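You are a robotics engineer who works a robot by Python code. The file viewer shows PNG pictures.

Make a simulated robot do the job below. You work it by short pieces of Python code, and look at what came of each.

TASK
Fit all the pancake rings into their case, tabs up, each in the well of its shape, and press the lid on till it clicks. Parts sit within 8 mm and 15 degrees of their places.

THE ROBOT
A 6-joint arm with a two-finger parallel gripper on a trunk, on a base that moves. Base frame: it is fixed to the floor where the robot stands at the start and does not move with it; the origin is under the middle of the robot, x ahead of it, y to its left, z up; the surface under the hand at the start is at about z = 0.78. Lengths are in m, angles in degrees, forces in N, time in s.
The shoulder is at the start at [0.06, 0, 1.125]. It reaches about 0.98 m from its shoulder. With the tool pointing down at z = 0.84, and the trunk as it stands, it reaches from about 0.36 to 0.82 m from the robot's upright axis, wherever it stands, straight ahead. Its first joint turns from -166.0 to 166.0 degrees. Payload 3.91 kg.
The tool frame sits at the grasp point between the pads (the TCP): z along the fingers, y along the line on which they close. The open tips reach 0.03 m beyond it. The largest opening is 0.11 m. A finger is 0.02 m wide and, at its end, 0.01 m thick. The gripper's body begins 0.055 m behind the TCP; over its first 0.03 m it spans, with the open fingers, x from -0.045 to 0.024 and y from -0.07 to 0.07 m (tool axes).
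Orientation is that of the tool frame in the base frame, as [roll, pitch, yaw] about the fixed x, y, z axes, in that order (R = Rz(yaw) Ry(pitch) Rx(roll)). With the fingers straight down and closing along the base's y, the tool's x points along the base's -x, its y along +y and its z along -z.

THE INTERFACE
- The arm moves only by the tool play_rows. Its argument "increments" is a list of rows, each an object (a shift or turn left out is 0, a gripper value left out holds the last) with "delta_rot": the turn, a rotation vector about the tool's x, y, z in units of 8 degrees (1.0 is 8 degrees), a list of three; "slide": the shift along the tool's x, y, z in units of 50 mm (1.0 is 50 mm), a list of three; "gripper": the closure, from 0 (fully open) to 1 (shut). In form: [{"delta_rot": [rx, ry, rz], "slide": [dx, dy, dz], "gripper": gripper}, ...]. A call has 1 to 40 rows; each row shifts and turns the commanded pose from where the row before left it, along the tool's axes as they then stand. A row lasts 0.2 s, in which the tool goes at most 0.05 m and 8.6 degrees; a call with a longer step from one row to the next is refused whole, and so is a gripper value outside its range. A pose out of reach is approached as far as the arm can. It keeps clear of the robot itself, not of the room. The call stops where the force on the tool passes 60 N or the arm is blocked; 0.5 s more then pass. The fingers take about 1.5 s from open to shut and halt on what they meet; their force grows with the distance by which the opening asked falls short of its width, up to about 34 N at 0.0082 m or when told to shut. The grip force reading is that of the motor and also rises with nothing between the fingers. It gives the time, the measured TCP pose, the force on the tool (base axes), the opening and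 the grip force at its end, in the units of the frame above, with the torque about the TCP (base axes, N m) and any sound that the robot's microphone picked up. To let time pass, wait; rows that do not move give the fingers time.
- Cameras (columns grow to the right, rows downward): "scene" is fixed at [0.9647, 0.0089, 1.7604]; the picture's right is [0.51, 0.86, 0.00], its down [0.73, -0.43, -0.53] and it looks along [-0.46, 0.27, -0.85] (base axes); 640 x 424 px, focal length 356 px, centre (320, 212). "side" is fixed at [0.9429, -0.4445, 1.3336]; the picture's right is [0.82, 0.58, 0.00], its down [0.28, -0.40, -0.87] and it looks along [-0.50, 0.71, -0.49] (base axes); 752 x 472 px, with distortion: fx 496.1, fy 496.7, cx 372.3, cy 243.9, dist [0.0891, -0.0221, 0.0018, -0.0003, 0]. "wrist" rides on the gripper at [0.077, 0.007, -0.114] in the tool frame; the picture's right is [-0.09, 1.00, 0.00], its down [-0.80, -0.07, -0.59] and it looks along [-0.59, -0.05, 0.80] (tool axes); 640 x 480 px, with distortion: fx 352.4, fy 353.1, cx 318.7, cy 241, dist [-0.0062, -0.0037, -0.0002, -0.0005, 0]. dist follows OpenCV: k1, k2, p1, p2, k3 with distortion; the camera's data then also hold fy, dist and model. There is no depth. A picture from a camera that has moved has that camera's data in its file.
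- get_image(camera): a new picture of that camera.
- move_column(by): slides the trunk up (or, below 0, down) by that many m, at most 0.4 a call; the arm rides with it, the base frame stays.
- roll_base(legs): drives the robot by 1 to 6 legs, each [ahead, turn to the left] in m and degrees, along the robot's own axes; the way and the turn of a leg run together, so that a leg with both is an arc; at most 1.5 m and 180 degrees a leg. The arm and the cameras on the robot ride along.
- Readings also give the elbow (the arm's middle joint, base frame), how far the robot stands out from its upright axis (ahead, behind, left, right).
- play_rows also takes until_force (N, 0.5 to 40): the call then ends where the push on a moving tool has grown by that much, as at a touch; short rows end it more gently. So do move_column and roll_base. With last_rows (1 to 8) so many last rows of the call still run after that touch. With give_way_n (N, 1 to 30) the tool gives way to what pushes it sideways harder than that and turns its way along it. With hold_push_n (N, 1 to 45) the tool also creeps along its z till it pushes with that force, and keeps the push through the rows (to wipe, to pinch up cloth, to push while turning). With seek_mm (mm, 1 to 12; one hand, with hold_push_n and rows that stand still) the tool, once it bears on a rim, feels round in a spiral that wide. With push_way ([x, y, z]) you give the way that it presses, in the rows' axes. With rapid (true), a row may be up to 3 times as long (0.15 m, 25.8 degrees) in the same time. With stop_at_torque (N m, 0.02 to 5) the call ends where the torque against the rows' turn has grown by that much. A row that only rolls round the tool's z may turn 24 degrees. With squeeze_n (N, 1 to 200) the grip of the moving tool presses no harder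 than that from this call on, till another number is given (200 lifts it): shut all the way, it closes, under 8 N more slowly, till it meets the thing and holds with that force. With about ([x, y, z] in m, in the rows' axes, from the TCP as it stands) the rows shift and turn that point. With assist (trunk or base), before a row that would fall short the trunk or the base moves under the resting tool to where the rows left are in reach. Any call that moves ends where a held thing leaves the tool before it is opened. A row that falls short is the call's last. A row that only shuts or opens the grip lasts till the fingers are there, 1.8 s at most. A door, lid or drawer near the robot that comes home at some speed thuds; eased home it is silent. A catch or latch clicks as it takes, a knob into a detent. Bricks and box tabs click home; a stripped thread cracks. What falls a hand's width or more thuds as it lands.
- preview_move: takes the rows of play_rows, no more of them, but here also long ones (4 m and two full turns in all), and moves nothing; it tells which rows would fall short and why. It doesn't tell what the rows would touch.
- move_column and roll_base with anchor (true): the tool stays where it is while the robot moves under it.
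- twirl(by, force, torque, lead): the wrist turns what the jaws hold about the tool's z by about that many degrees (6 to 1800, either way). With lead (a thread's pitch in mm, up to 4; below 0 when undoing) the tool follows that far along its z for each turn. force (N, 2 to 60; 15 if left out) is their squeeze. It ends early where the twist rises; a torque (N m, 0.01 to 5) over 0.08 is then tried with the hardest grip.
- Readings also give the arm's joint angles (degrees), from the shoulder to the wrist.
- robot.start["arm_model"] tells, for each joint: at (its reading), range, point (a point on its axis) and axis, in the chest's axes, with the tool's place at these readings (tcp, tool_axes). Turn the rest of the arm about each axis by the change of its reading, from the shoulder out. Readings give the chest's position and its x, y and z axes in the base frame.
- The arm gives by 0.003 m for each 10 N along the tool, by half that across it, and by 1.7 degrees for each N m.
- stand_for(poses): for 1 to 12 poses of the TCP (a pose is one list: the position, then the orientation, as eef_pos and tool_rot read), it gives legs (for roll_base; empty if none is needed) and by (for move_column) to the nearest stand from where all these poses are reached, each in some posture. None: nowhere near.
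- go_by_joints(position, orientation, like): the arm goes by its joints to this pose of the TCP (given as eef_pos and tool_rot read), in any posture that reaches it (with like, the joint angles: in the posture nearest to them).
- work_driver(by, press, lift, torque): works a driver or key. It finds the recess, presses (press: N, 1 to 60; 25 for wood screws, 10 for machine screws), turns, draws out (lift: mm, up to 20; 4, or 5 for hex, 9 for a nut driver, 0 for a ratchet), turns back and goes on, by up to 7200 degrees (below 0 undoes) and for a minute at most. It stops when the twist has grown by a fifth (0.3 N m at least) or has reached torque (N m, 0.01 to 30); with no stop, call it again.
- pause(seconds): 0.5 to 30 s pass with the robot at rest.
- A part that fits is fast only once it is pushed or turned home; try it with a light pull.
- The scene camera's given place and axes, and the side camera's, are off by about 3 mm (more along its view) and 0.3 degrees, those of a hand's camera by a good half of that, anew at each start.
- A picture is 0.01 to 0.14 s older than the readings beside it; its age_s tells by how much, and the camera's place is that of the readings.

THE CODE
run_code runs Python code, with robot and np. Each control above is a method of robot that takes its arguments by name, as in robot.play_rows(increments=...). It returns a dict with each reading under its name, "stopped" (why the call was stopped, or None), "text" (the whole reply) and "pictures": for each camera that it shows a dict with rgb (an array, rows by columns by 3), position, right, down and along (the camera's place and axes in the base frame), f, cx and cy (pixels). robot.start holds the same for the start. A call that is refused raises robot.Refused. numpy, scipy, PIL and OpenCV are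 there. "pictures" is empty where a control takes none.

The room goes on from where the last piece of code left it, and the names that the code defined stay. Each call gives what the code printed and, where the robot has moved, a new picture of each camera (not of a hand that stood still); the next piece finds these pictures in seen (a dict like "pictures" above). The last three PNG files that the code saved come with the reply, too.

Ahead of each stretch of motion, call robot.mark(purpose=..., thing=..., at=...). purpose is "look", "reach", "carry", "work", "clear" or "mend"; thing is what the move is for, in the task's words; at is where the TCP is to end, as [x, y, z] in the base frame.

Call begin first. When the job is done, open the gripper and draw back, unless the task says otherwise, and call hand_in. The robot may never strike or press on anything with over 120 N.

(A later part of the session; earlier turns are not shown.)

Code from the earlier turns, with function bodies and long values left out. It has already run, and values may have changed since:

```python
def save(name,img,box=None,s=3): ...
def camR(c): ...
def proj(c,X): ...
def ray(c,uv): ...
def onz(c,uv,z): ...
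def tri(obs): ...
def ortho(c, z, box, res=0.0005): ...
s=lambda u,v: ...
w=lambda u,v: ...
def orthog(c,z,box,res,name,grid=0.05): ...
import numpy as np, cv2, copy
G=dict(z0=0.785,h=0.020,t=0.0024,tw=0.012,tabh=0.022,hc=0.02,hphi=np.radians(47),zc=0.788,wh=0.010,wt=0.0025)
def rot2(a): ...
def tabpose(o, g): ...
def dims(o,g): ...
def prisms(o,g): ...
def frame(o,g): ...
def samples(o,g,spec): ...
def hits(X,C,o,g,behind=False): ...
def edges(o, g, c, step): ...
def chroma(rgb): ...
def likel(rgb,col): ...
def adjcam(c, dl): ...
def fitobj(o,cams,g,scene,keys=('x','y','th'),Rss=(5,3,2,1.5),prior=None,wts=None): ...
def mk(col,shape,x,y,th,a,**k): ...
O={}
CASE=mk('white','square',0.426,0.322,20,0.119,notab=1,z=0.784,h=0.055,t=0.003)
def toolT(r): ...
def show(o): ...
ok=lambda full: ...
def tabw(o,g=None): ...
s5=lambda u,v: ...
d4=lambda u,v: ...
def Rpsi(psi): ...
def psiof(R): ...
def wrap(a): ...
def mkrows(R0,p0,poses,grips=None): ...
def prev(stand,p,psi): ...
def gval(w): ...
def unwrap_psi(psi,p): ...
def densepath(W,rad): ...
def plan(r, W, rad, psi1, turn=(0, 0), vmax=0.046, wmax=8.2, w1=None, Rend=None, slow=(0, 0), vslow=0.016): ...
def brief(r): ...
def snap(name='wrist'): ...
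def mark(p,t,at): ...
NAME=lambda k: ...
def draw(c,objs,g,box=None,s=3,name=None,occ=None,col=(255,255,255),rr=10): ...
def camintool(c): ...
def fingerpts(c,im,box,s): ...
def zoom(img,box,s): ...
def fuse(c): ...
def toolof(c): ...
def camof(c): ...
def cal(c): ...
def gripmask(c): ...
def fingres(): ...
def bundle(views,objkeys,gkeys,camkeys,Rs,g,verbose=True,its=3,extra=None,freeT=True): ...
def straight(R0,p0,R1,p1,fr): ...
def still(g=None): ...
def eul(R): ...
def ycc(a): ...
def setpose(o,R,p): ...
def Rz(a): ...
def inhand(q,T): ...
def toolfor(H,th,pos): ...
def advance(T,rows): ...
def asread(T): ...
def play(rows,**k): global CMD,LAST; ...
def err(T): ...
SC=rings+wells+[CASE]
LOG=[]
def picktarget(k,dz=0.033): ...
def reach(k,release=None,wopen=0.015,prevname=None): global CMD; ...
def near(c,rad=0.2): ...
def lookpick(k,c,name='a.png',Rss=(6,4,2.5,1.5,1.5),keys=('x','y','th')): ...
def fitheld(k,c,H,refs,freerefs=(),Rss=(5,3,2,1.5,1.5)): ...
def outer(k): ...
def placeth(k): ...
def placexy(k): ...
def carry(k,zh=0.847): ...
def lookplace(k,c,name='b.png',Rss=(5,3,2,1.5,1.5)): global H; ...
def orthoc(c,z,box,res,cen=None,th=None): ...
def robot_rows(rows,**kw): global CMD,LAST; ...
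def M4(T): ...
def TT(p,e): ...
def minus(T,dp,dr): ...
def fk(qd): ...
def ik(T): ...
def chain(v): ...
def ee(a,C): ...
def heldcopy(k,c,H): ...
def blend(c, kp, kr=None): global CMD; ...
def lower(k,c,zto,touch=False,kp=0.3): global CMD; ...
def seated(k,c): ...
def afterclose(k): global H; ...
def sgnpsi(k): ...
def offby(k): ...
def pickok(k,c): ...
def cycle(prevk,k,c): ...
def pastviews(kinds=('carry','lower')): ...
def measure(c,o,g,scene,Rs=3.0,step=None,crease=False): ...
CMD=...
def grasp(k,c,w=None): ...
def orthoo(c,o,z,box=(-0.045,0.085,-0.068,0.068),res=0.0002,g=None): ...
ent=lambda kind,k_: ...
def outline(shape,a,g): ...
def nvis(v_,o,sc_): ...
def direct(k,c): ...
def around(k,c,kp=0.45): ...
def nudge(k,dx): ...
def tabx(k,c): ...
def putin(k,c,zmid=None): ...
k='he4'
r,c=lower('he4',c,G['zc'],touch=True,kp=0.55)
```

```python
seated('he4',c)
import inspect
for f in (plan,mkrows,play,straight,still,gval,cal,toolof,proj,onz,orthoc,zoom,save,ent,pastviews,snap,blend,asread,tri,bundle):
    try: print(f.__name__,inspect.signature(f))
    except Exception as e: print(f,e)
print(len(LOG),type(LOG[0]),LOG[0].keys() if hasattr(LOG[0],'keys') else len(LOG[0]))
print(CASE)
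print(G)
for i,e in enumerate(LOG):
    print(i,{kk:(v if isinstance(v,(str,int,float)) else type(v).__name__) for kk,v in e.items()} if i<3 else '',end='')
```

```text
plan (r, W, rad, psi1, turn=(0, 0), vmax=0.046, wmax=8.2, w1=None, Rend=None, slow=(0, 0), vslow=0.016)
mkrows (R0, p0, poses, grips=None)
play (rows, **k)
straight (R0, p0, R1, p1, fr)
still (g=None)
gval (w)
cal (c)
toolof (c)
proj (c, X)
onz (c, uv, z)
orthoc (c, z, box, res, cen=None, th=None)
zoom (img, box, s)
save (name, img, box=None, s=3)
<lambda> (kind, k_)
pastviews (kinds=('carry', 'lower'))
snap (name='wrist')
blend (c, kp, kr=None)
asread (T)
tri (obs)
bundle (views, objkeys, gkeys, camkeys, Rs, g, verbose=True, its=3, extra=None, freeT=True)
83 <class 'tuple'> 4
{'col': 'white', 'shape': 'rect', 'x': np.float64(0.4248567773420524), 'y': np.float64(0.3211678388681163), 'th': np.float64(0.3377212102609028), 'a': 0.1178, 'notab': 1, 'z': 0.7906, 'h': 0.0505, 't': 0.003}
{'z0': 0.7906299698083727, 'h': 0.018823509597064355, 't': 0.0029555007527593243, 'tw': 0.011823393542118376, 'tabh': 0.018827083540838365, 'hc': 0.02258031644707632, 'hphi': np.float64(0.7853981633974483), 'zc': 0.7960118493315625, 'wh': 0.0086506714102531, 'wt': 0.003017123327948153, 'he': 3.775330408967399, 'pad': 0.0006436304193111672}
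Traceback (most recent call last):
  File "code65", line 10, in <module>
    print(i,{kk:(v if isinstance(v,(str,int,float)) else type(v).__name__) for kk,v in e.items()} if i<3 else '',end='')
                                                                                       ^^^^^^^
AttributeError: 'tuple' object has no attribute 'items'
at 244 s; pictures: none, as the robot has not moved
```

```python
print([type(x).__name__ for x in LOG[0]], LOG[0][0],LOG[0][1])
print(LOG[0][2].keys() if hasattr(LOG[0][2],'keys') else LOG[0][2])
print(LOG[0][3].keys() if hasattr(LOG[0][3],'keys') else LOG[0][3])
print(c.keys())
KN=np.array([0.686,0.0911,0.824])
for i,e in enumerate(LOG):
    cc=[x for x in e if isinstance(x,dict) and 'rgb' in x]
    if not cc: print(i,e[0],e[1],'none'); continue
    cm=cal(cc[0])
    uv=proj(cm,KN[None])[0]
    d=(KN-np.array(cm['position']))@np.array(cm['along'])
    print(i,e[0],e[1],np.round(uv,0),round(d,3),np.round(cm['position'],3),'dT' in cc[0])
```

```text
['str', 'str', 'dict', 'tuple'] reach sq2
dict_keys(['position', 'right', 'down', 'along', 'f', 'cx', 'cy', 'fy', 'dist', 'model', 'age_s', 'rgb', 'name', 'T', 'width', 'T0', 'dT', 'sm', 'mask'])
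(array([[ 0.44255624, -0.89674075, -0.        ],
       [-0.89674075, -0.44255624, -0.        ],
       [ 0.        ,  0.        , -1.        ]]), array([0.47792329, 0.6572833 , 0.876     ]))
dict_keys(['position', 'right', 'down', 'along', 'f', 'cx', 'cy', 'fy', 'dist', 'model', 'age_s', 'rgb', 'name', 'T', 'width', 'T0', 'dT', 'sm', 'mask', 'blended'])
0 reach sq2 [303. 943.] -0.181 [0.503 0.587 0.988] True
1 grasp sq2 [299. 962.] -0.201 [0.506 0.588 0.959] True
2 carry sq2 [7.56402349e+13 8.27966937e+13] 0.001 [0.337 0.269 1.013] True
3 lower sq2 [-1830163. -1928976.] -0.023 [0.337 0.275 0.987] True
4 lower sq2 [-101364. -101616.] -0.041 [0.337 0.273 0.964] True
5 reach sq3 [415. 950.] -0.269 [0.229 0.609 0.992] True
6 grasp sq3 [419. 913.] -0.295 [0.229 0.609 0.96 ] True
7 carry sq3 [-52. 395.] 0.35 [0.271 0.37  1.013] True
8 lower sq3 [-73. 421.] 0.33 [0.272 0.373 0.988] True
9 lower sq3 [-92. 448.] 0.313 [0.269 0.372 0.965] True
10 reach sq4 [193. 417.] 0.332 [0.535 0.408 0.992] True
11 grasp sq4 [182. 458.] 0.302 [0.534 0.406 0.957] True
12 carry sq4 [-2.77292720e+09 -3.99050567e+09] -0.005 [0.399 0.293 1.013] True
13 lower sq4 [-446269. -609567.] -0.027 [0.397 0.295 0.986] True
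14 lower sq4 [-28883. -38016.] -0.046 [0.399 0.295 0.963] True
15 reach hx1 [404977. 131971.] 0.054 [0.329 0.653 0.992] True
16 grasp hx1 [13960978.  3943981.] 0.026 [0.328 0.654 0.956] True
17 carry hx1 [-61. 281.] 0.254 [0.369 0.169 1.012] True
18 lower hx1 [-114.  319.] 0.222 [0.37  0.168 0.975] True
19 lower hx1 [-134.  333.] 0.211 [0.371 0.169 0.962] True
20 reach hx2 [-266. -172.] 0.103 [0.477 0.068 0.991] True
21 grasp hx2 [-236.  -98.] 0.076 [0.478 0.069 0.958] True
22 carry hx2 [2444. 2702.] 0.061 [0.448 0.191 1.013] True
23 lower hx2 [18521. 19602.] 0.041 [0.446 0.188 0.988] True
24 lower hx2 [390728. 391515.] 0.022 [0.448 0.188 0.964] True
25 reach hx3 [-289.  349.] 0.273 [0.472 0.603 0.99 ] True
26 grasp hx3 [-337.  378.] 0.244 [0.472 0.603 0.957] True
27 carry hx3 [225. 433.] 0.393 [0.323 0.302 1.012] True
28 lower hx3 [216. 460.] 0.371 [0.322 0.302 0.984] True
29 lower hx3 [209. 483.] 0.353 [0.323 0.304 0.962] True
30 reach hx4 [ 87. 314.] 0.24 [ 0.466 -0.008  0.987] True
31 grasp hx4 [ 59. 350.] 0.214 [ 0.467 -0.006  0.957] True
32 carry hx4 [-157.  281.] 0.254 [0.315 0.217 1.011] True
33 lower hx4 [-198.  305.] 0.231 [0.316 0.215 0.985] True
34 lower hx4 [-231.  332.] 0.214 [0.316 0.212 0.962] True
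35 reach ci1 [464. 549.] 0.592 [0.427 0.858 0.99 ] True
36 grasp ci1 [364. 581.] 0.579 [0.411 0.843 0.957] True
37 carry ci1 [485. 442.] 0.4 [0.396 0.451 1.011] True
38 lower ci1 [496. 478.] 0.372 [0.397 0.453 0.975] True
39 lower ci1 [499. 482.] 0.368 [0.396 0.451 0.971] True
40 lower ci1 [499. 482.] 0.368 [0.397 0.451 0.971] True
41 lower ci1 [499. 482.] 0.369 [0.395 0.452 0.971] True
42 lower ci1 [502. 491.] 0.362 [0.396 0.452 0.962] True
43 reach ci2 [ 97. 492.] 0.443 [0.215 0.448 0.991] True
44 grasp ci2 [ 82. 524.] 0.416 [0.215 0.45  0.957] True
45 carry ci2 [100. 403.] 0.358 [0.378 0.365 1.013] True
46 lower ci2 [ 86. 432.] 0.335 [0.378 0.363 0.985] True
47 lower ci2 [ 71. 456.] 0.317 [0.379 0.365 0.963] True
48 reach ci3 [ -40. -277.] 0.096 [0.631 0.202 0.991] True
49 grasp ci3 [-133. -328.] 0.067 [0.632 0.206 0.956] True
50 carry ci3 [-250.  -53.] 0.113 [0.451 0.316 1.011] True
51 lower ci3 [116. 147.] 0.093 [0.45  0.314 0.985] True
52 lower ci3 [1805.  870.] 0.073 [0.451 0.315 0.961] True
53 reach ci4 [ 29226. -63236.] -0.041 [0.645 0.419 0.99 ] True
54 grasp ci4 [ 2028. -3261.] -0.066 [0.646 0.419 0.957] True
55 carry ci4 [  30639. -628053.] -0.026 [0.527 0.35  1.014] True
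56 lower ci4 [  1258. -15770.] -0.051 [0.527 0.354 0.986] True
57 lower ci4 [  410. -1479.] -0.069 [0.526 0.352 0.963] True
58 reach ci5 [181. 372.] 0.283 [0.416 0.152 0.989] True
59 grasp ci5 [166. 413.] 0.257 [0.415 0.15  0.957] True
60 carry ci5 [-113.  338.] 0.295 [0.376 0.403 1.014] True
61 lower ci5 [-145.  367.] 0.273 [0.376 0.406 0.984] True
62 lower ci5 [-173.  391.] 0.255 [0.377 0.404 0.962] True
63 reach he1 [-188.  371.] 0.293 [0.356 0.48  0.99 ] True
64 grasp he1 [-236.  414.] 0.263 [0.356 0.479 0.957] True
65 carry he1 [282. 401.] 0.353 [0.413 0.295 1.013] True
66 lower he1 [275. 437.] 0.325 [0.415 0.298 0.978] True
67 lower he1 [274. 455.] 0.311 [0.416 0.296 0.963] True
68 reach he2 [ 43. 510.] 0.482 [0.207 0.601 0.989] True
69 grasp he2 [ 29. 546.] 0.455 [0.203 0.601 0.958] True
70 carry he2 [714. 231.] 0.229 [0.526 0.334 1.014] True
71 lower he2 [751. 259.] 0.209 [0.526 0.335 0.987] True
72 lower he2 [788. 286.] 0.191 [0.526 0.337 0.964] True
73 reach he3 [18444873.  8259850.] 0.023 [0.348 0.583 0.99 ] True
74 grasp he3 [-1.57377029e+13 -6.44408967e+12] -0.001 [0.347 0.583 0.957] True
75 carry he3 [720. 239.] 0.228 [0.528 0.339 1.012] True
76 lower he3 [754. 264.] 0.208 [0.528 0.339 0.984] True
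77 lower he3 [791. 288.] 0.191 [0.527 0.34  0.963] True
78 reach he4 [689. 285.] 0.228 [0.397 0.108 0.991] True
79 grasp he4 [738. 325.] 0.2 [0.396 0.108 0.957] True
80 carry he4 [-227.   34.] 0.162 [0.45  0.215 1.013] True
81 lower he4 [-285.   45.] 0.141 [0.454 0.213 0.986] True
82 lower he4 [-348.   64.] 0.123 [0.452 0.213 0.963] True
at 244 s; pictures: none, as the robot has not moved
```

```python
from PIL import Image
def sheet(ids,name,cols=2):
    ims=[LOG[i][2]['rgb'] for i in ids]
    while len(ims)%cols: ims.append(np.zeros_like(ims[0]))
    rows=[np.hstack(ims[j:j+cols]) for j in range(0,len(ims),cols)]
    Image.fromarray(np.vstack(rows).astype(np.uint8)).save(name)
sheet([17,20,30,31],'a.png'); sheet([48,49,70,78],'b.png'); sheet([32,58,80,82],'c.png')
```

```text
at 244 s; pictures: a.png, b.png, c.png
```

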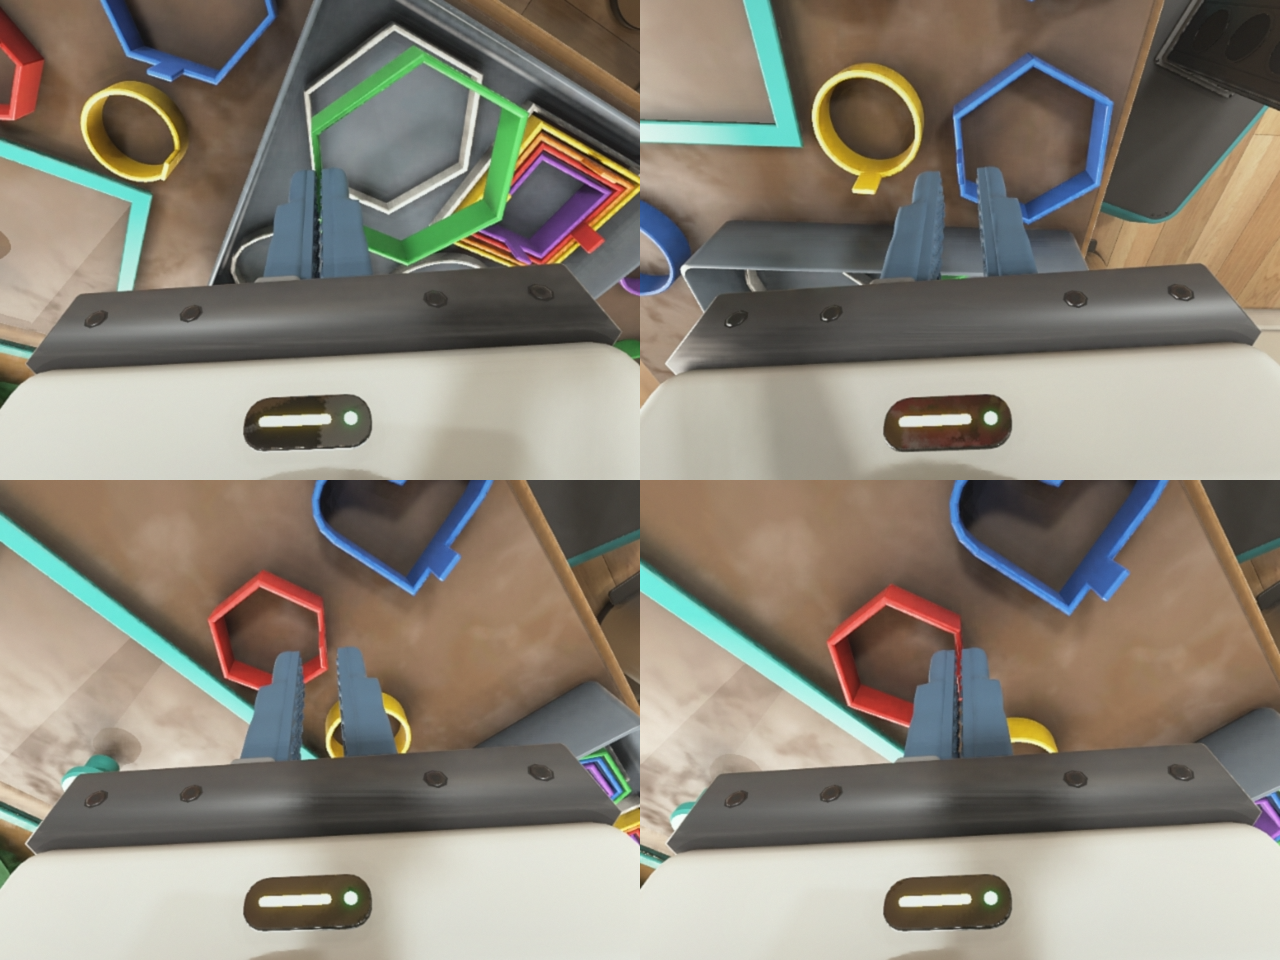

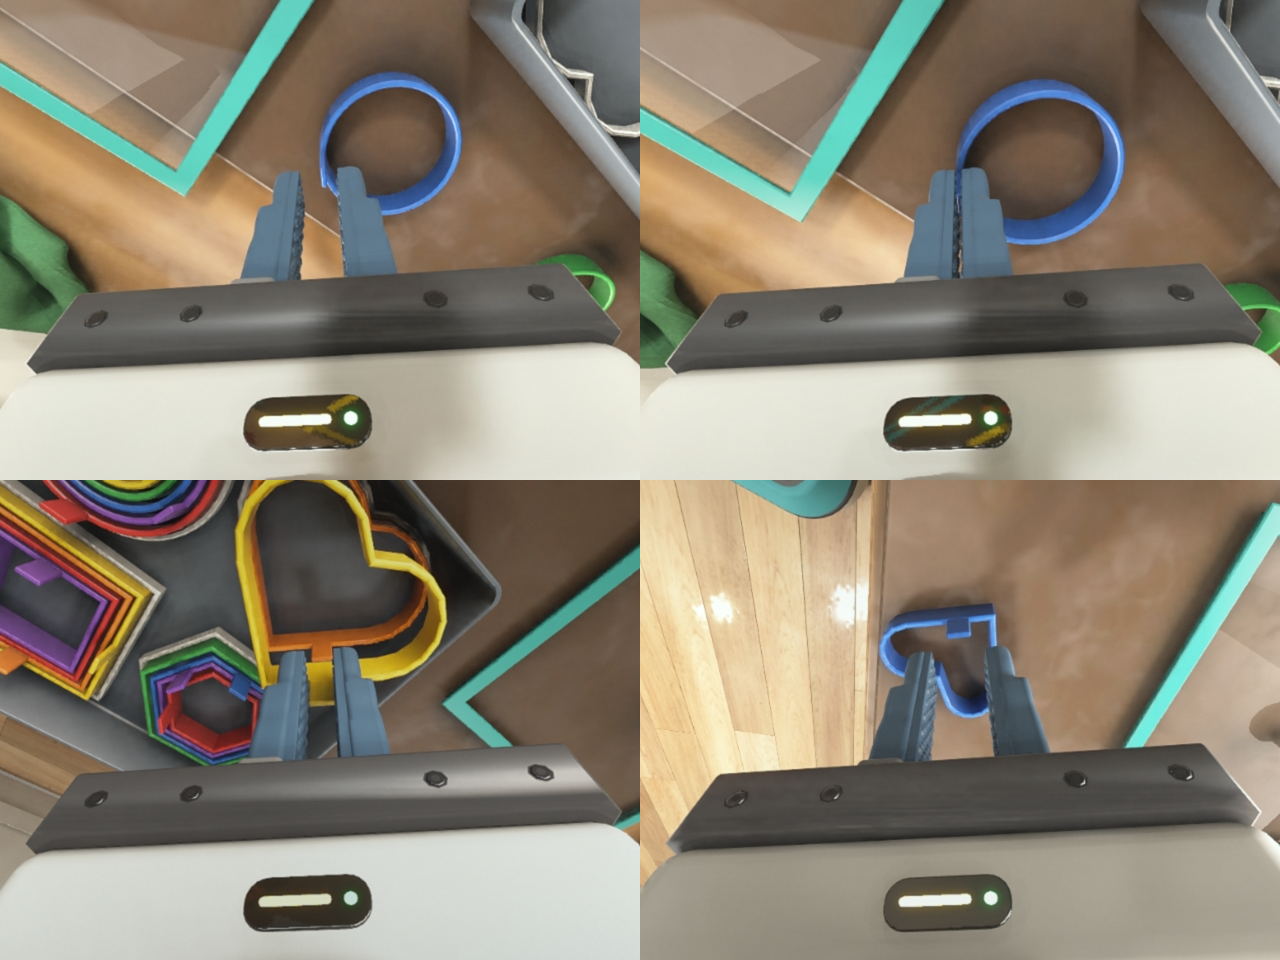

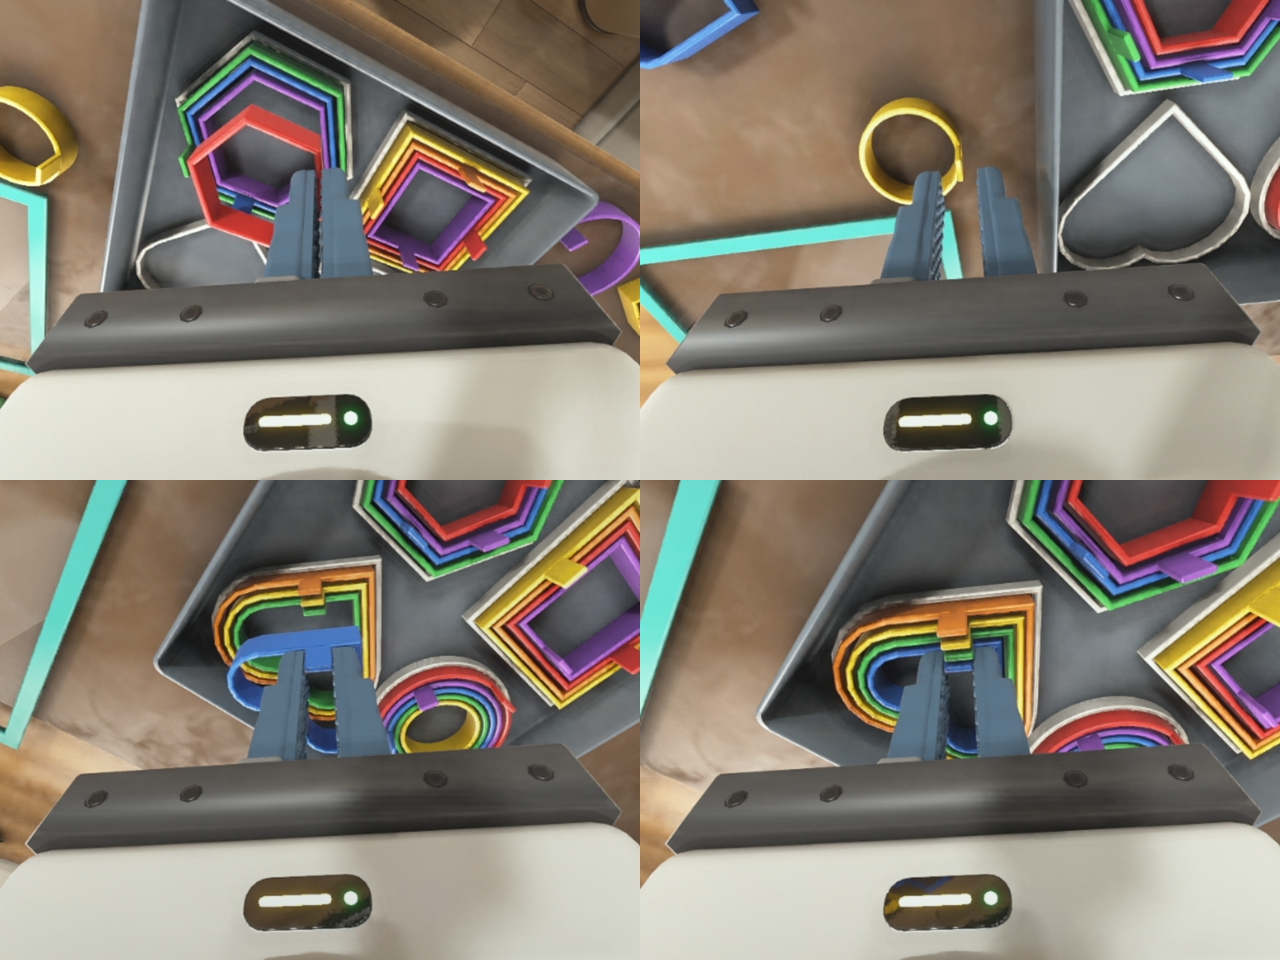

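```python
sd=snap('side'); sn=snap('scene')
save('a.png',sd['rgb'],(325,290,535,455),6)
save('b.png',LOG[48][2]['rgb'],(0,0,330,260),4)
save('c.png',LOG[30][2]['rgb'],(0,0,330,330),4)
```

```text
at 244 s; pictures: a.png, b.png, c.png
```

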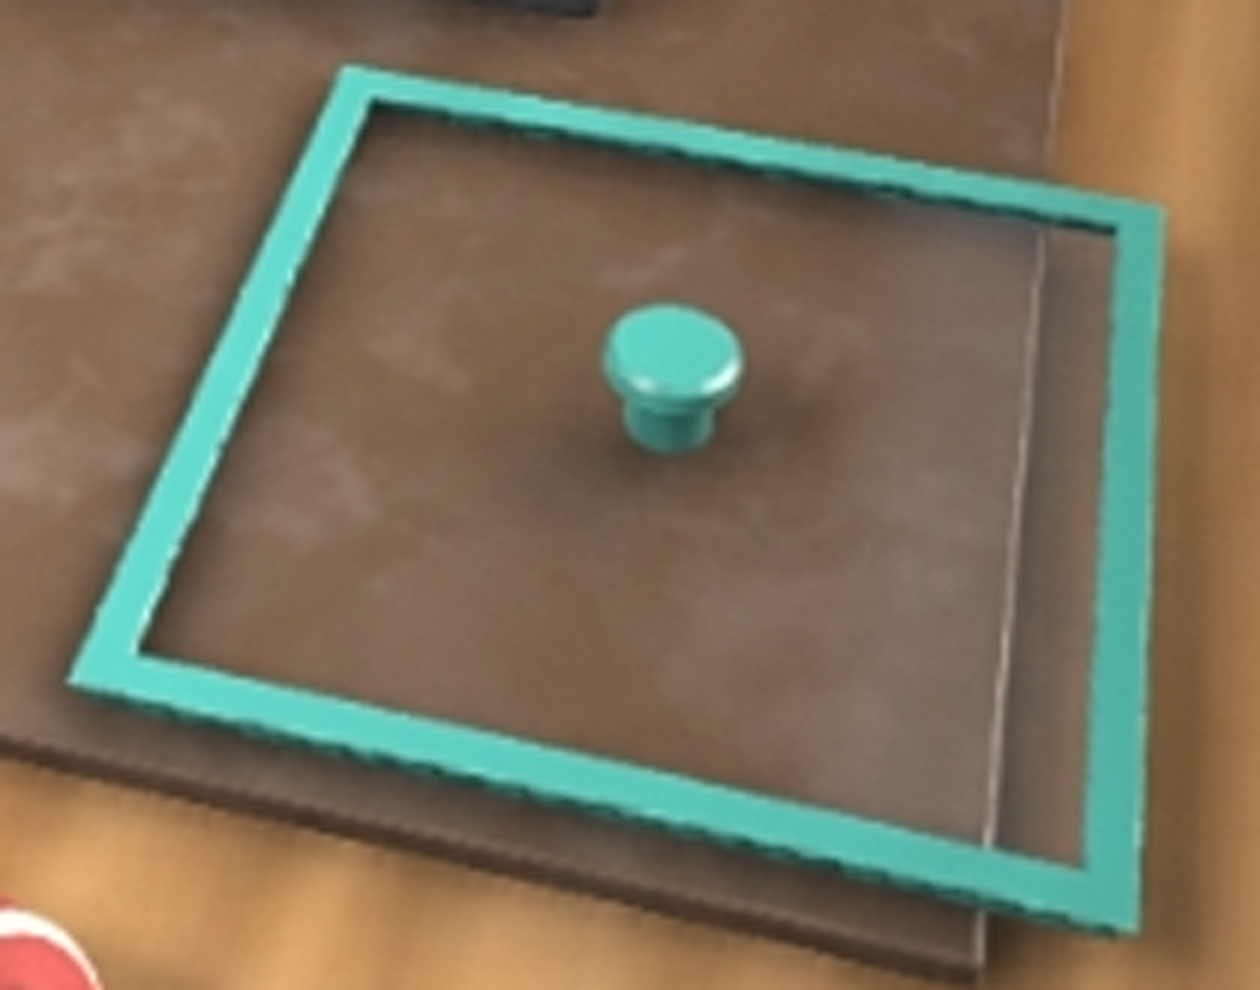

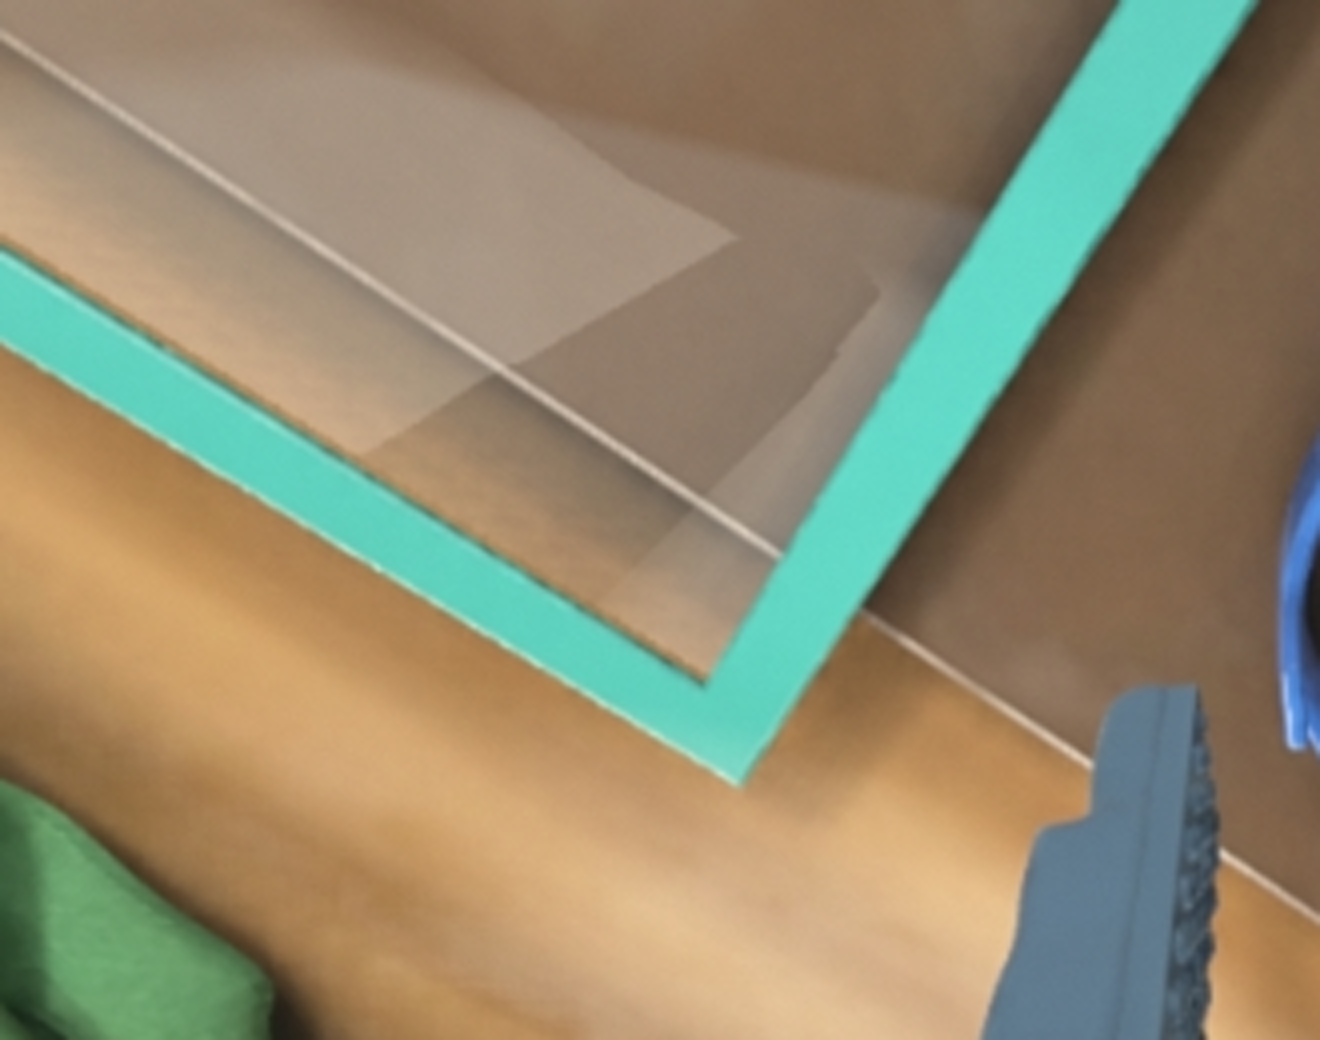

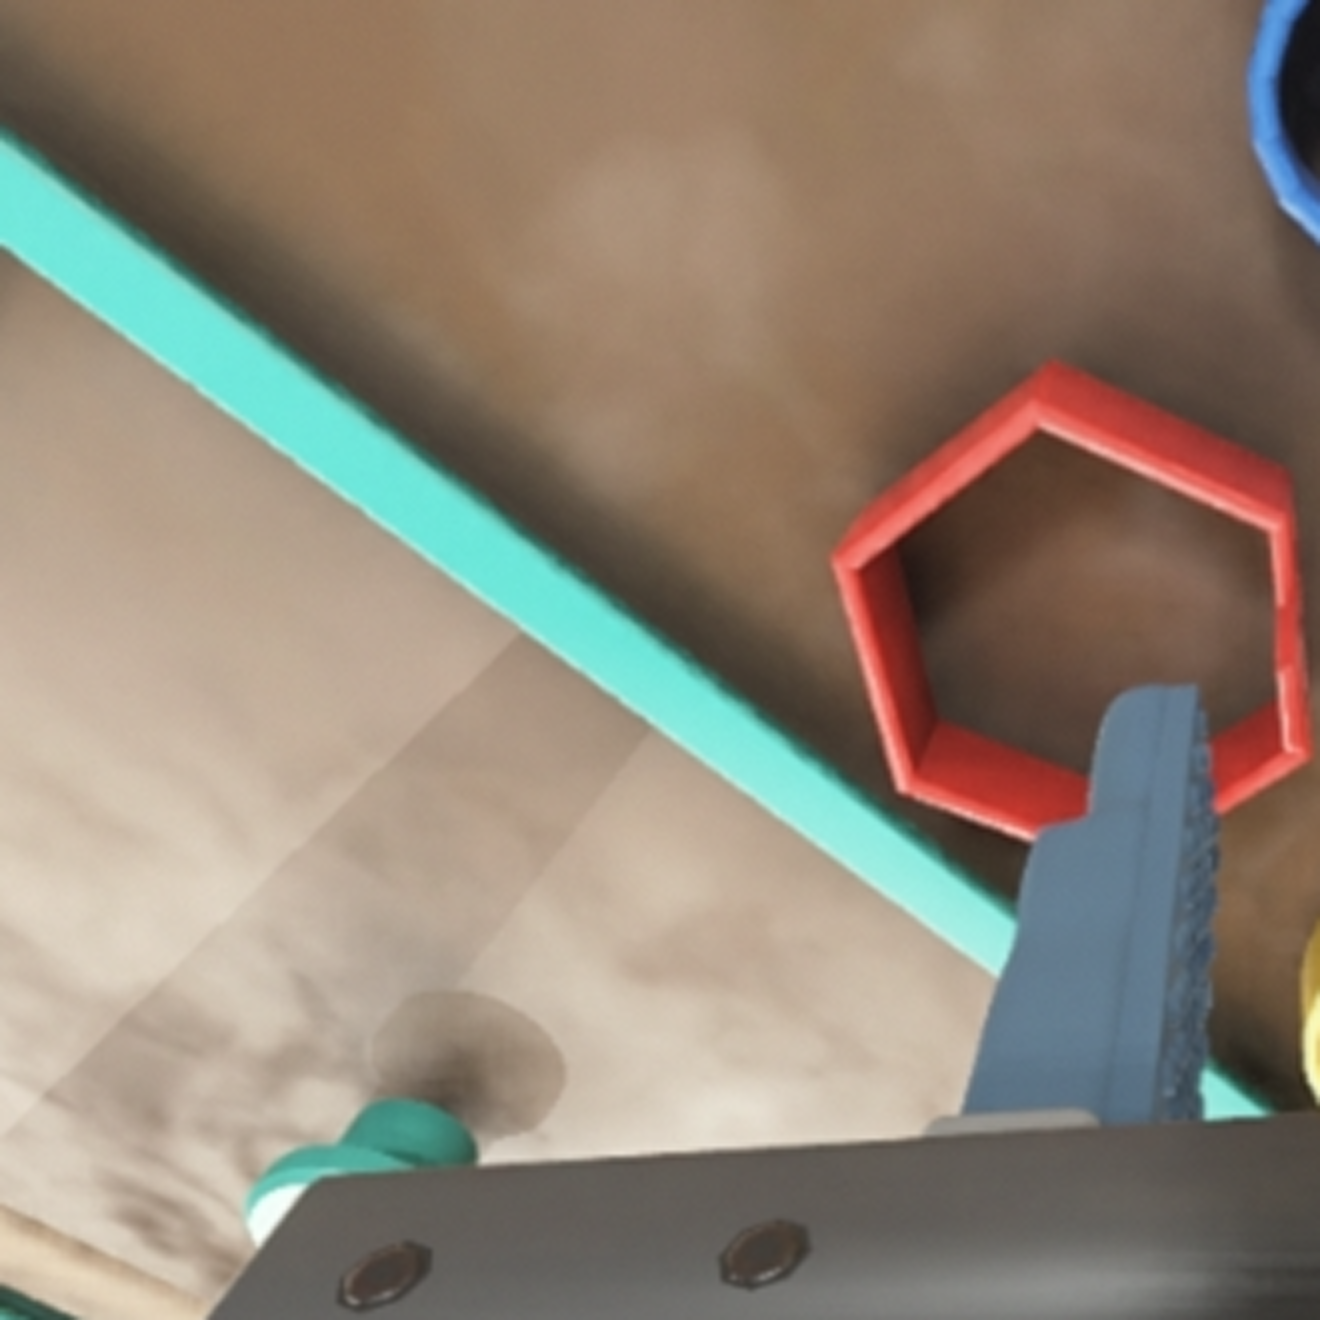

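```python
from scipy.ndimage import map_coordinates, gaussian_filter
from scipy.optimize import least_squares
import cv2
print(type(LOG[0][2]['mask']),np.shape(LOG[0][2]['mask']),LOG[0][2]['mask'].dtype,LOG[0][2]['mask'].mean(), np.shape(LOG[0][2]['sm']))
Image.fromarray((LOG[30][2]['mask']*255).astype(np.uint8)).save('a.png')
print(cal(LOG[30][2]).keys())
print([ (i,np.round(LOG[i][2]['dT']*1000,1)) for i in (17,20,30,48,58,70,78,80)])
print(np.round(c['T'][1],4) if isinstance(c['T'],tuple) else c['T'])
```

```text
<class 'numpy.ndarray'> (480, 640) bool 0.4769368489583333 (480, 640, 3)
dict_keys(['position', 'right', 'down', 'along', 'f', 'cx', 'cy', 'fy', 'dist', 'model', 'age_s', 'rgb', 'name', 'T', 'width', 'T0', 'dT', 'sm', 'mask', 'blended'])
[(17, array([-0.2,  0.4, -0.2, -0. ,  0.2, -0. ])), (20, array([-0. ,  0. ,  0.3, -0.1,  0.1, -0. ])), (30, array([-1. , -0.1,  0.1, -0.1,  0.4, -0. ])), (48, array([ 0. , -0. ,  0.2,  0.1,  0. , -0. ])), (58, array([-0.5,  0. ,  0.1, -0.2,  0.2,  1.3])), (70, array([ 0.1, -0.6,  0.9, -0.8, -0.2,  1.4])), (78, array([-0. ,  0. , -0. ,  0.1, -0.1, -0. ])), (80, array([ 0.8,  0. , -0.1,  0.3, -1.8,  0.5]))]
[0.4923 0.2798 0.8486]
at 244 s; pictures: a.png
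```

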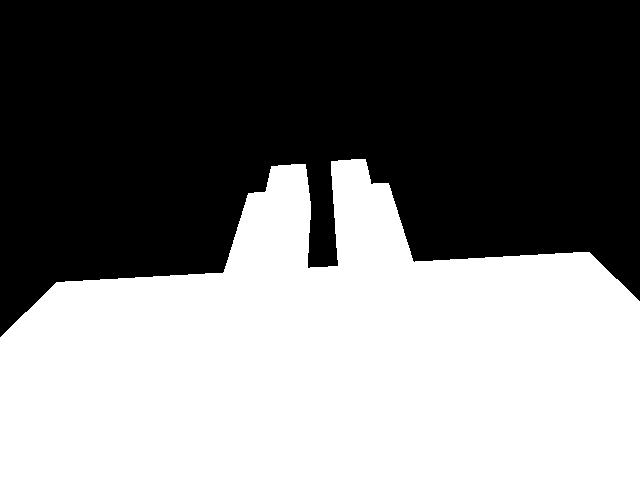

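```python
def rectpts(x,y,th,A,B,z,n=24,marg=0.012):
    # returns pts, outward normals, side id
    P=[];N=[];S=[]
    U=np.array([np.cos(th),np.sin(th),0]);V=np.array([-np.sin(th),np.cos(th),0]);C0=np.array([x,y,z])
    for sid,(nv,hn,tv,ht) in enumerate(((U,A,V,B),(V,B,U,A),(-U,A,V,B),(-V,B,U,A))):
        s=np.linspace(-1,1,n)*(ht-marg)
        P.append(C0+nv*hn+s[:,None]*tv);N.append(np.tile(nv,(n,1)));S.append(np.full(n,sid))
    return np.vstack(P),np.vstack(N),np.concatenate(S)
def prof(img,uv,nn,R,step=0.25):
    s=np.arange(-R,R+1e-6,step)
    X=uv[:,None,:]+s[None,:,None]*nn[:,None,:]
    tt=np.stack([-nn[:,1],nn[:,0]],1)
    out=0
    for d in (-1.5,0,1.5):
        Y=X+d*tt[:,None,:]
        out=out+np.stack([map_coordinates(img[...,ch],[Y[...,1],Y[...,0]],order=1,mode='nearest') for ch in range(3)],-1)
    return s,out/3
def imgnormal(cm,P,N):
    T=np.stack([-N[:,1],N[:,0],0*N[:,0]],1)
    uv=proj(cm,P); t=proj(cm,P+0.001*T)-uv; o=proj(cm,P+0.001*N)-uv
    t/=np.linalg.norm(t,axis=1)[:,None]+1e-12
    n=np.stack([-t[:,1],t[:,0]],1); n*=np.sign((n*o).sum(1))[:,None]
    return uv,n
def inview(cv,cm,P,uv,m=8):
    h,w=cv['rgb'].shape[:2]
    D=P-np.array(cm['position']); d=D@np.array(cm['along'])
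    ok=(d>0.03)&(np.abs(D@np.array(cm['right']))<1.15*d)&(np.abs(D@np.array(cm['down']))<0.9*d)
    ok&=(uv[:,0]>m)&(uv[:,0]<w-m)&(uv[:,1]>m)&(uv[:,1]<h-m)
    if cv.get('name')=='wrist' and cv.get('mask') is not None:
        if 'maskd' not in cv: cv['maskd']=cv2.dilate(cv['mask'].astype(np.uint8),np.ones((9,9),np.uint8))>0
        ii=np.clip(np.nan_to_num(uv),0,[w-1,h-1]).astype(int); ok&=~cv['maskd'][ii[:,1],ii[:,0]]
    return ok
def isteal(p): return (p[...,1]-p[...,0]>45)&(p[...,2]-p[...,0]>25)&(p[...,1]>p[...,2]-5)&(p[...,1]>130)
def lidedges(cv,L,R=4.0,n=24,cm=None):
    cm=cm or cal(cv); img=cv['rgb'].astype(float); obs=[]
    for kind,sg in (('o',1),('i',-1)):
        w=0 if kind=='o' else L['w']
        P,N,S=rectpts(L['x'],L['y'],L['th'],L['A']-w,L['B']-w,L['z'],n=n,marg=0.004)
        N=N*sg
        uv,nn=imgnormal(cm,P,N); ok=inview(cv,cm,P,uv)
        facing=((np.array(cm['position'])-P)*N).sum(1)/np.linalg.norm(np.array(cm['position'])-P,axis=1)
        if not ok.any(): continue
        idx=np.where(ok)[0]
        s,pr=prof(img,uv[idx],nn[idx],R)
        for j,i in enumerate(idx):
            p=pr[j]; g=np.gradient(p,axis=0)/0.25
            if facing[i]>0.05: sc=-(g[:,1]+g[:,2])/2      # bright top -> dark side face
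            else: sc=-((g[:,1]+g[:,2])/2-0.7*g[:,0])
            sc=np.convolve(sc,np.ones(3)/3,'same')
            m=np.argmax(sc)
            if m<4 or m>len(s)-5 or sc[m]<12: continue
            if not isteal(p[max(m-7,0)]): continue
            a,b=max(m-5,0),min(m+6,len(s)); wt=np.clip(sc[a:b]-0.3*sc[m],0,None); so=(wt*s[a:b]).sum()/wt.sum()
            obs.append((kind,i,uv[i]+so*nn[i],nn[i],facing[i],so,S[i]))
    return obs
def lidres(cm,L,obs,n=24):
    Po=rectpts(L['x'],L['y'],L['th'],L['A'],L['B'],L['z'],n=n,marg=0.004)[0]
    Pi=rectpts(L['x'],L['y'],L['th'],L['A']-L['w'],L['B']-L['w'],L['z'],n=n,marg=0.004)[0]
    P=np.array([(Po if o[0]=='o' else Pi)[o[1]] for o in obs])
    return ((proj(cm,P)-np.array([o[2] for o in obs]))*np.array([o[3] for o in obs])).sum(1)
LID=dict(x=0.686,y=0.0914,th=np.radians(19.3),A=0.1197,B=0.125,w=0.012,z=0.801)
keys=['x','y','th','A','B','w','z']
for it,R in enumerate((8,5,4)):
    VO=[]
    for i,e in enumerate(LOG):
        ob=lidedges(e[2],LID,R)
        if len(ob)>=6: VO.append((i,cal(e[2]),ob))
    def f(p):
        L=dict(LID); L.update(zip(keys,p))
        return np.concatenate([lidres(cm,L,ob) for _,cm,ob in VO])
    s_=least_squares(f,[LID[k_] for k_ in keys],loss='soft_l1',f_scale=0.5,x_scale=0.001)
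    LID.update(zip(keys,s_.x)); print(len(VO),len(s_.fun),np.round(np.median(np.abs(s_.fun)),2),{k_:round(float(v),4) for k_,v in LID.items()},np.degrees(LID['th']))
for i,cm,ob in VO:
    r_=lidres(cm,LID,ob); S_=np.array([o[6] for o in ob]); K_=np.array([o[0] for o in ob])
    print(i,LOG[i][0],LOG[i][1],' '.join(f"{kk}{s}:{np.median(r_[(S_==s)&(K_==kk)]):.1f}({((S_==s)&(K_==kk)).sum()})" for s in range(4) for kk in 'oi' if ((S_==s)&(K_==kk)).sum()>1))
```

```text
24 605 0.31 {'x': 0.6859, 'y': 0.0905, 'th': 0.3357, 'A': 0.1203, 'B': 0.125, 'w': 0.012, 'z': 0.7996} 19.235132821120587
25 617 0.27 {'x': 0.6859, 'y': 0.0905, 'th': 0.3359, 'A': 0.1203, 'B': 0.1251, 'w': 0.0121, 'z': 0.7996} 19.243660691521633
25 612 0.26 {'x': 0.6859, 'y': 0.0905, 'th': 0.3359, 'A': 0.1203, 'B': 0.1251, 'w': 0.0121, 'z': 0.7996} 19.245817127246863
17 carry hx1 o1:0.8(8) i1:-0.5(8) o2:0.1(9) i2:0.1(8)
18 lower hx1 o1:0.6(4) i1:-0.4(4) o2:-0.1(6) i2:0.3(6)
19 lower hx1 o1:-0.2(3) i1:0.4(3) o2:-0.2(5) i2:0.5(5)
20 reach hx2 o1:-0.3(7) i1:0.4(8) o2:2.6(5) i2:-2.4(6)
21 grasp hx2 o1:-0.6(5) i1:0.5(5) o2:2.0(5) i2:-2.1(6)
30 reach hx4 o2:-0.2(13) i2:0.3(15)
31 grasp hx4 o2:1.9(8) i2:-1.8(9)
32 carry hx4 o1:0.2(9) i1:-0.1(12) o2:0.1(2)
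33 lower hx4 o1:-0.2(8)
45 carry ci2 o2:-0.2(6)
48 reach ci3 o0:-0.0(10) i0:0.3(10) o1:-0.7(12) i1:1.2(11)
49 grasp ci3 o0:0.2(7) i0:-0.2(7) o1:0.5(12) i1:-0.0(11)
58 reach ci5 o1:0.5(2) o2:-0.2(15) i2:-0.1(17) i3:0.0(2)
59 grasp ci5 o2:-0.3(14) i2:0.1(2)
70 carry he2 o1:-0.0(13) i1:-0.2(13) o2:0.8(4) i2:-1.0(5)
71 lower he2 o1:0.3(12) i1:-0.5(11)
72 lower he2 o1:0.5(8) i1:-0.9(7)
75 carry he3 o1:-0.2(13) i1:0.0(13) o2:0.9(3) i2:-1.0(4)
76 lower he3 o1:-0.3(12) i1:0.0(11)
77 lower he3 o1:-0.3(8) i1:-0.0(6)
78 reach he4 o2:-1.2(13) i2:1.2(12)
79 grasp he4 o2:-1.2(7) i2:1.2(6)
80 carry he4 o1:-0.0(23) i1:0.0(21)
81 lower he4 o1:-0.0(20) i1:0.0(14)
82 lower he4 o1:-0.0(12) i1:0.2(5)
at 244 s; pictures: none, as the robot has not moved
```

```python
def caseedges(cv,K,R=4.0,n=24,cm=None):
    cm=cm or cal(cv); img=cv['rgb'].astype(float); obs=[]
    P,N,S=rectpts(K['x'],K['y'],K['th'],K['A'],K['B'],K['z'],n=n,marg=0.008)
    uv,nn=imgnormal(cm,P,N); ok=inview(cv,cm,P,uv,m=10)
    Dv=np.array(cm['position'])-P
    facing=(Dv*N).sum(1)/np.hypot((Dv*N).sum(1),Dv[:,2])
    ok&=facing<-0.03
    idx=np.where(ok)[0]
    if not len(idx): return obs
    s,pr=prof(img,uv[idx],nn[idx],R+2)
    for j,i in enumerate(idx):
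        p=pr[j]; g=np.gradient(p,axis=0)/0.25
        sc=-(1.0*g[:,2]-0.6*g[:,0]); sc=np.convolve(sc,np.ones(3)/3,'same')
        sc2=sc.copy(); sc2[np.abs(s)>R]=-1e3
        m=np.argmax(sc2)
        if abs(s[m])>R-0.3 or sc[m]<6: continue
        pi,po=p[max(m-8,0)],p[min(m+8,len(s)-1)]
        if not (-4<pi[2]-pi[0]<40 and abs(pi[1]-(pi[0]+pi[2])/2)<10 and po[0]-po[2]>12 and po[0]>=po[1]>=po[2] and po[0]-po[1]<55): continue
        a,b=max(m-5,0),min(m+6,len(s)); wt=np.clip(sc[a:b]-0.3*sc[m],0,None); so=(wt*s[a:b]).sum()/wt.sum()
        obs.append(('o',i,uv[i]+so*nn[i],nn[i],facing[i],so,S[i]))
    return obs
def caseres(cm,K,obs,n=24):
    P,N,S=rectpts(K['x'],K['y'],K['th'],K['A'],K['B'],K['z'],n=n,marg=0.008)
    ii=[o[1] for o in obs]; fa=-np.array([o[4] for o in obs]); rb=K.get('rb',0.001)
    # tangent point on a rounded edge
    Q=P[ii]+N[ii]*(rb*(np.sqrt(1-fa**2)-1))[:,None]; Q[:,2]+=rb*(fa-1)
    return ((proj(cm,Q)-np.array([o[2] for o in obs]))*np.array([o[3] for o in obs])).sum(1)
KS=dict(x=0.4246,y=0.3221,th=np.radians(19.35),A=0.1195,B=0.1245,z=0.841,rb=0.001)
kk_=['x','y','th','A','B','z']
for it,R in enumerate((7,5,4)):
    VC=[]
    for i,e in enumerate(LOG):
        if e[0] not in('carry','lower'): continue
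        ob=caseedges(e[2],KS,R)
        if len(ob)>=4: VC.append((i,cal(e[2]),ob))
    def f(p):
        L=dict(KS); L.update(zip(kk_,p))
        return np.concatenate([caseres(cm,L,ob) for _,cm,ob in VC])
    s_=least_squares(f,[KS[k_] for k_ in kk_],loss='soft_l1',f_scale=0.5,x_scale=0.001)
    KS.update(zip(kk_,s_.x)); print(len(VC),len(s_.fun),np.round(np.median(np.abs(s_.fun)),2),{k_:round(float(v),4) for k_,v in KS.items()},np.degrees(KS['th']))
for i,cm,ob in VC:
    r_=caseres(cm,KS,ob); S_=np.array([o[6] for o in ob]); F_=np.array([o[4] for o in ob])
    print(i,LOG[i][0],LOG[i][1],' '.join(f"s{s}:{np.median(r_[S_==s]):.1f}({(S_==s).sum()},f{np.mean(F_[S_==s]):.2f})" for s in range(4) if (S_==s).sum()>1))
```

```text
50 610 0.24 {'x': 0.4249, 'y': 0.322, 'th': 0.3371, 'A': 0.12, 'B': 0.1249, 'z': 0.8395, 'rb': 0.001} 19.312938031589134
50 619 0.23 {'x': 0.4249, 'y': 0.322, 'th': 0.337, 'A': 0.12, 'B': 0.1249, 'z': 0.8395, 'rb': 0.001} 19.31107372801971
50 619 0.23 {'x': 0.4249, 'y': 0.322, 'th': 0.3371, 'A': 0.12, 'B': 0.1249, 'z': 0.8395, 'rb': 0.001} 19.312155551250044
2 carry sq2 s2:-0.5(8,f-0.11)
3 lower sq2 s2:-0.6(7,f-0.14)
4 lower sq2 s2:-0.5(8,f-0.17)
7 carry sq3 s1:-0.2(11,f-0.16)
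8 lower sq3 s1:-0.2(11,f-0.18)
9 lower sq3 s1:-0.5(9,f-0.20)
12 carry sq4 s0:-0.2(7,f-0.66) s1:0.2(4,f-0.64) s2:-0.4(8,f-0.44)
13 lower sq4 s0:0.0(2,f-0.73) s2:-0.2(2,f-0.50)
17 carry hx1 s2:-0.3(10,f-0.10)
18 lower hx1 s2:-0.1(6,f-0.13)
19 lower hx1 s2:0.4(5,f-0.15)
22 carry hx2 s0:0.1(10,f-0.63) s2:0.0(6,f-0.49)
23 lower hx2 s0:0.4(7,f-0.70) s2:-0.0(2,f-0.54)
24 lower hx2 s0:0.4(2,f-0.75) s2:0.1(3,f-0.62)
27 carry hx3 s2:1.4(7,f-0.10) s3:-0.1(10,f-0.63)
28 lower hx3 s2:2.0(6,f-0.12) s3:-0.1(7,f-0.70)
29 lower hx3 s2:1.2(6,f-0.15) s3:-0.1(5,f-0.75)
32 carry hx4 s3:-0.1(16,f-0.34)
33 lower hx4 s3:0.3(14,f-0.38)
34 lower hx4 s3:0.1(12,f-0.42)
37 carry ci1 s0:-0.3(6,f-0.52) s2:0.6(4,f-0.62)
38 lower ci1 s0:-0.2(8,f-0.61) s2:1.2(2,f-0.71)
39 lower ci1 s0:-0.5(6,f-0.62)
40 lower ci1 s0:-0.5(6,f-0.62)
41 lower ci1 s0:0.6(6,f-0.62)
42 lower ci1 s0:0.1(5,f-0.65)
45 carry ci2 s0:-0.3(2,f-0.65) s1:0.1(10,f-0.37) s3:-0.1(9,f-0.72)
46 lower ci2 s0:-0.1(2,f-0.72) s1:0.3(10,f-0.44) s3:0.1(4,f-0.78)
47 lower ci2 s1:1.4(10,f-0.49) s3:0.2(2,f-0.83)
50 carry ci3 s0:-0.0(13,f-0.49) s1:-0.1(13,f-0.63)
51 lower ci3 s0:0.3(11,f-0.56) s1:0.2(7,f-0.70)
52 lower ci3 s0:0.4(9,f-0.63) s1:0.2(3,f-0.75)
55 carry ci4 s0:0.1(11,f-0.08)
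56 lower ci4 s0:0.3(11,f-0.09)
57 lower ci4 s0:0.5(10,f-0.11)
60 carry ci5 s0:-0.2(5,f-0.62) s1:-0.2(13,f-0.18)
61 lower ci5 s1:-0.4(12,f-0.20)
62 lower ci5 s1:-0.2(10,f-0.25)
65 carry he1 s3:-0.3(13,f-0.51)
66 lower he1 s0:-0.0(5,f-0.71) s3:-0.1(11,f-0.61)
67 lower he1 s0:-0.3(2,f-0.74) s3:-0.1(10,f-0.64)
70 carry he2 s0:-0.1(6,f-0.12) s2:0.2(5,f-0.78) s3:-0.2(7,f-0.51)
71 lower he2 s0:-0.7(7,f-0.14) s3:-0.7(7,f-0.58)
72 lower he2 s0:-2.1(7,f-0.16) s3:-0.9(6,f-0.64)
75 carry he3 s0:-0.1(7,f-0.10) s2:1.5(4,f-0.79) s3:-0.2(7,f-0.53)
76 lower he3 s0:0.2(7,f-0.11) s3:-0.1(7,f-0.59)
77 lower he3 s0:0.0(7,f-0.14) s3:-0.1(5,f-0.66)
80 carry he4 s0:-0.2(5,f-0.60) s3:0.3(11,f-0.09)
81 lower he4 s0:-0.3(5,f-0.66) s3:0.2(11,f-0.09)
82 lower he4 s0:0.2(2,f-0.73) s3:0.4(11,f-0.11)
at 244 s; pictures: none, as the robot has not moved
```

```python
sdc=cal(sd); snc=cal(sn)
def circ(cx,cy,z,r,n=60):
    a=np.linspace(0,2*np.pi,n,endpoint=False); return np.stack([cx+r*np.cos(a),cy+r*np.sin(a),np.full(n,z)],1)
def overlay(cv,cm,sets,box,s,name):
    im=np.array(Image.fromarray(cv['rgb'].astype(np.uint8)).crop(box).resize(((box[2]-box[0])*s,(box[3]-box[1])*s),Image.BICUBIC))
    for P,col in sets:
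        D=P-np.array(cm['position']); d=D@np.array(cm['along']); okk=(d>0.02)&(np.abs(D@np.array(cm['right']))<1.3*d)&(np.abs(D@np.array(cm['down']))<1.0*d)
        for u,v in proj(cm,P[okk]):
            cv2.circle(im,(int(round((u+0.5-box[0])*s-0.5)),int(round((v+0.5-box[1])*s-0.5))),1,col,-1)
    if name: Image.fromarray(im).save(name)
    return im
KB=dict(rc=0.018,rs=0.0115,zt=0.8246,zb=0.8176)
def knobsets(L,dz=0):
    return [(circ(L['x'],L['y'],KB['zt']+dz,KB['rc']),(255,0,0)),(circ(L['x'],L['y'],KB['zb']+dz,KB['rc']),(255,0,255)),(circ(L['x'],L['y'],L['z']+dz,KB['rs']),(255,255,0))]
a=overlay(sd,sdc,knobsets(LID),(417,333,457,373),16,None)
b=overlay(LOG[30][2],cal(LOG[30][2]),knobsets(LID),(50,250,130,330),8,None)
Image.fromarray(np.hstack([a,b])).save('a.png')
# fixed cameras against the fitted lid
for cv,cm in ((sd,sdc),(sn,snc)):
    ob=lidedges(cv,LID,2.5,cm=cm); r_=lidres(cm,LID,ob); S_=np.array([o[6] for o in ob]); K_=np.array([o[0] for o in ob])
    print(' '.join(f"{kk}{s}:{np.median(r_[(S_==s)&(K_==kk)]):.2f}({((S_==s)&(K_==kk)).sum()})" for s in range(4) for kk in 'oi' if ((S_==s)&(K_==kk)).sum()>1))
print(CMD[1],psiof(CMD[0]),err(c['T']) if 0 else '')
psiL=199.28
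p0=CMD[1]
rows,poses=plan(asread(CMD),[np.array([p0[0],p0[1],0.90]),np.array([LID['x'],LID['y'],0.895]),np.array([LID['x'],LID['y'],0.866])],[(0.018,0.03),(0.03,0.02)],psiL,turn=(0.03,0.02),w1=0.056,Rend=Rpsi(psiL),slow=(0.02,0.0))
for rw,ps in zip(rows,poses): print(np.round(ps[1],4),round(psiof(ps[0]),1),rw.get('gripper'))
print(robot.preview_move(increments=rows)['text'])
```

```text
o0:0.92(24) i0:-0.88(24) o1:0.34(24) i1:-0.64(24) o2:-0.00(24) i2:-0.24(24) o3:-0.58(24) i3:0.43(24)
o0:0.28(23) i0:-0.30(24) o1:0.38(24) i1:-0.46(24) o2:0.07(24) i2:-0.29(24) o3:-0.40(23) i3:0.38(24)
[0.4920504  0.27957107 0.84920107] -2.0298985760339416 
[0.4921 0.2796 0.854 ] -2.0 None
[0.4921 0.2796 0.8643] -2.0 None
[0.4967 0.275  0.8947] -2.0 None
[0.5261 0.2464 0.8991] -2.0 0.49090909090909085
[0.556  0.2172 0.8984] -1.9 0.49090909090909085
[0.5859 0.188  0.8976] -1.9 0.49090909090909085
[0.6159 0.1588 0.8968] -1.9 0.49090909090909085
[0.6458 0.1296 0.896 ] -1.8 0.49090909090909085
[0.6745 0.1016 0.8938] -1.8 0.49090909090909085
[0.6859 0.0905 0.8765] -1.8 0.49090909090909085
[0.6859 0.0905 0.866 ] -1.8 0.49090909090909085
every row is in reach
at 244 s; pictures: scene, wrist, side, a.png
```

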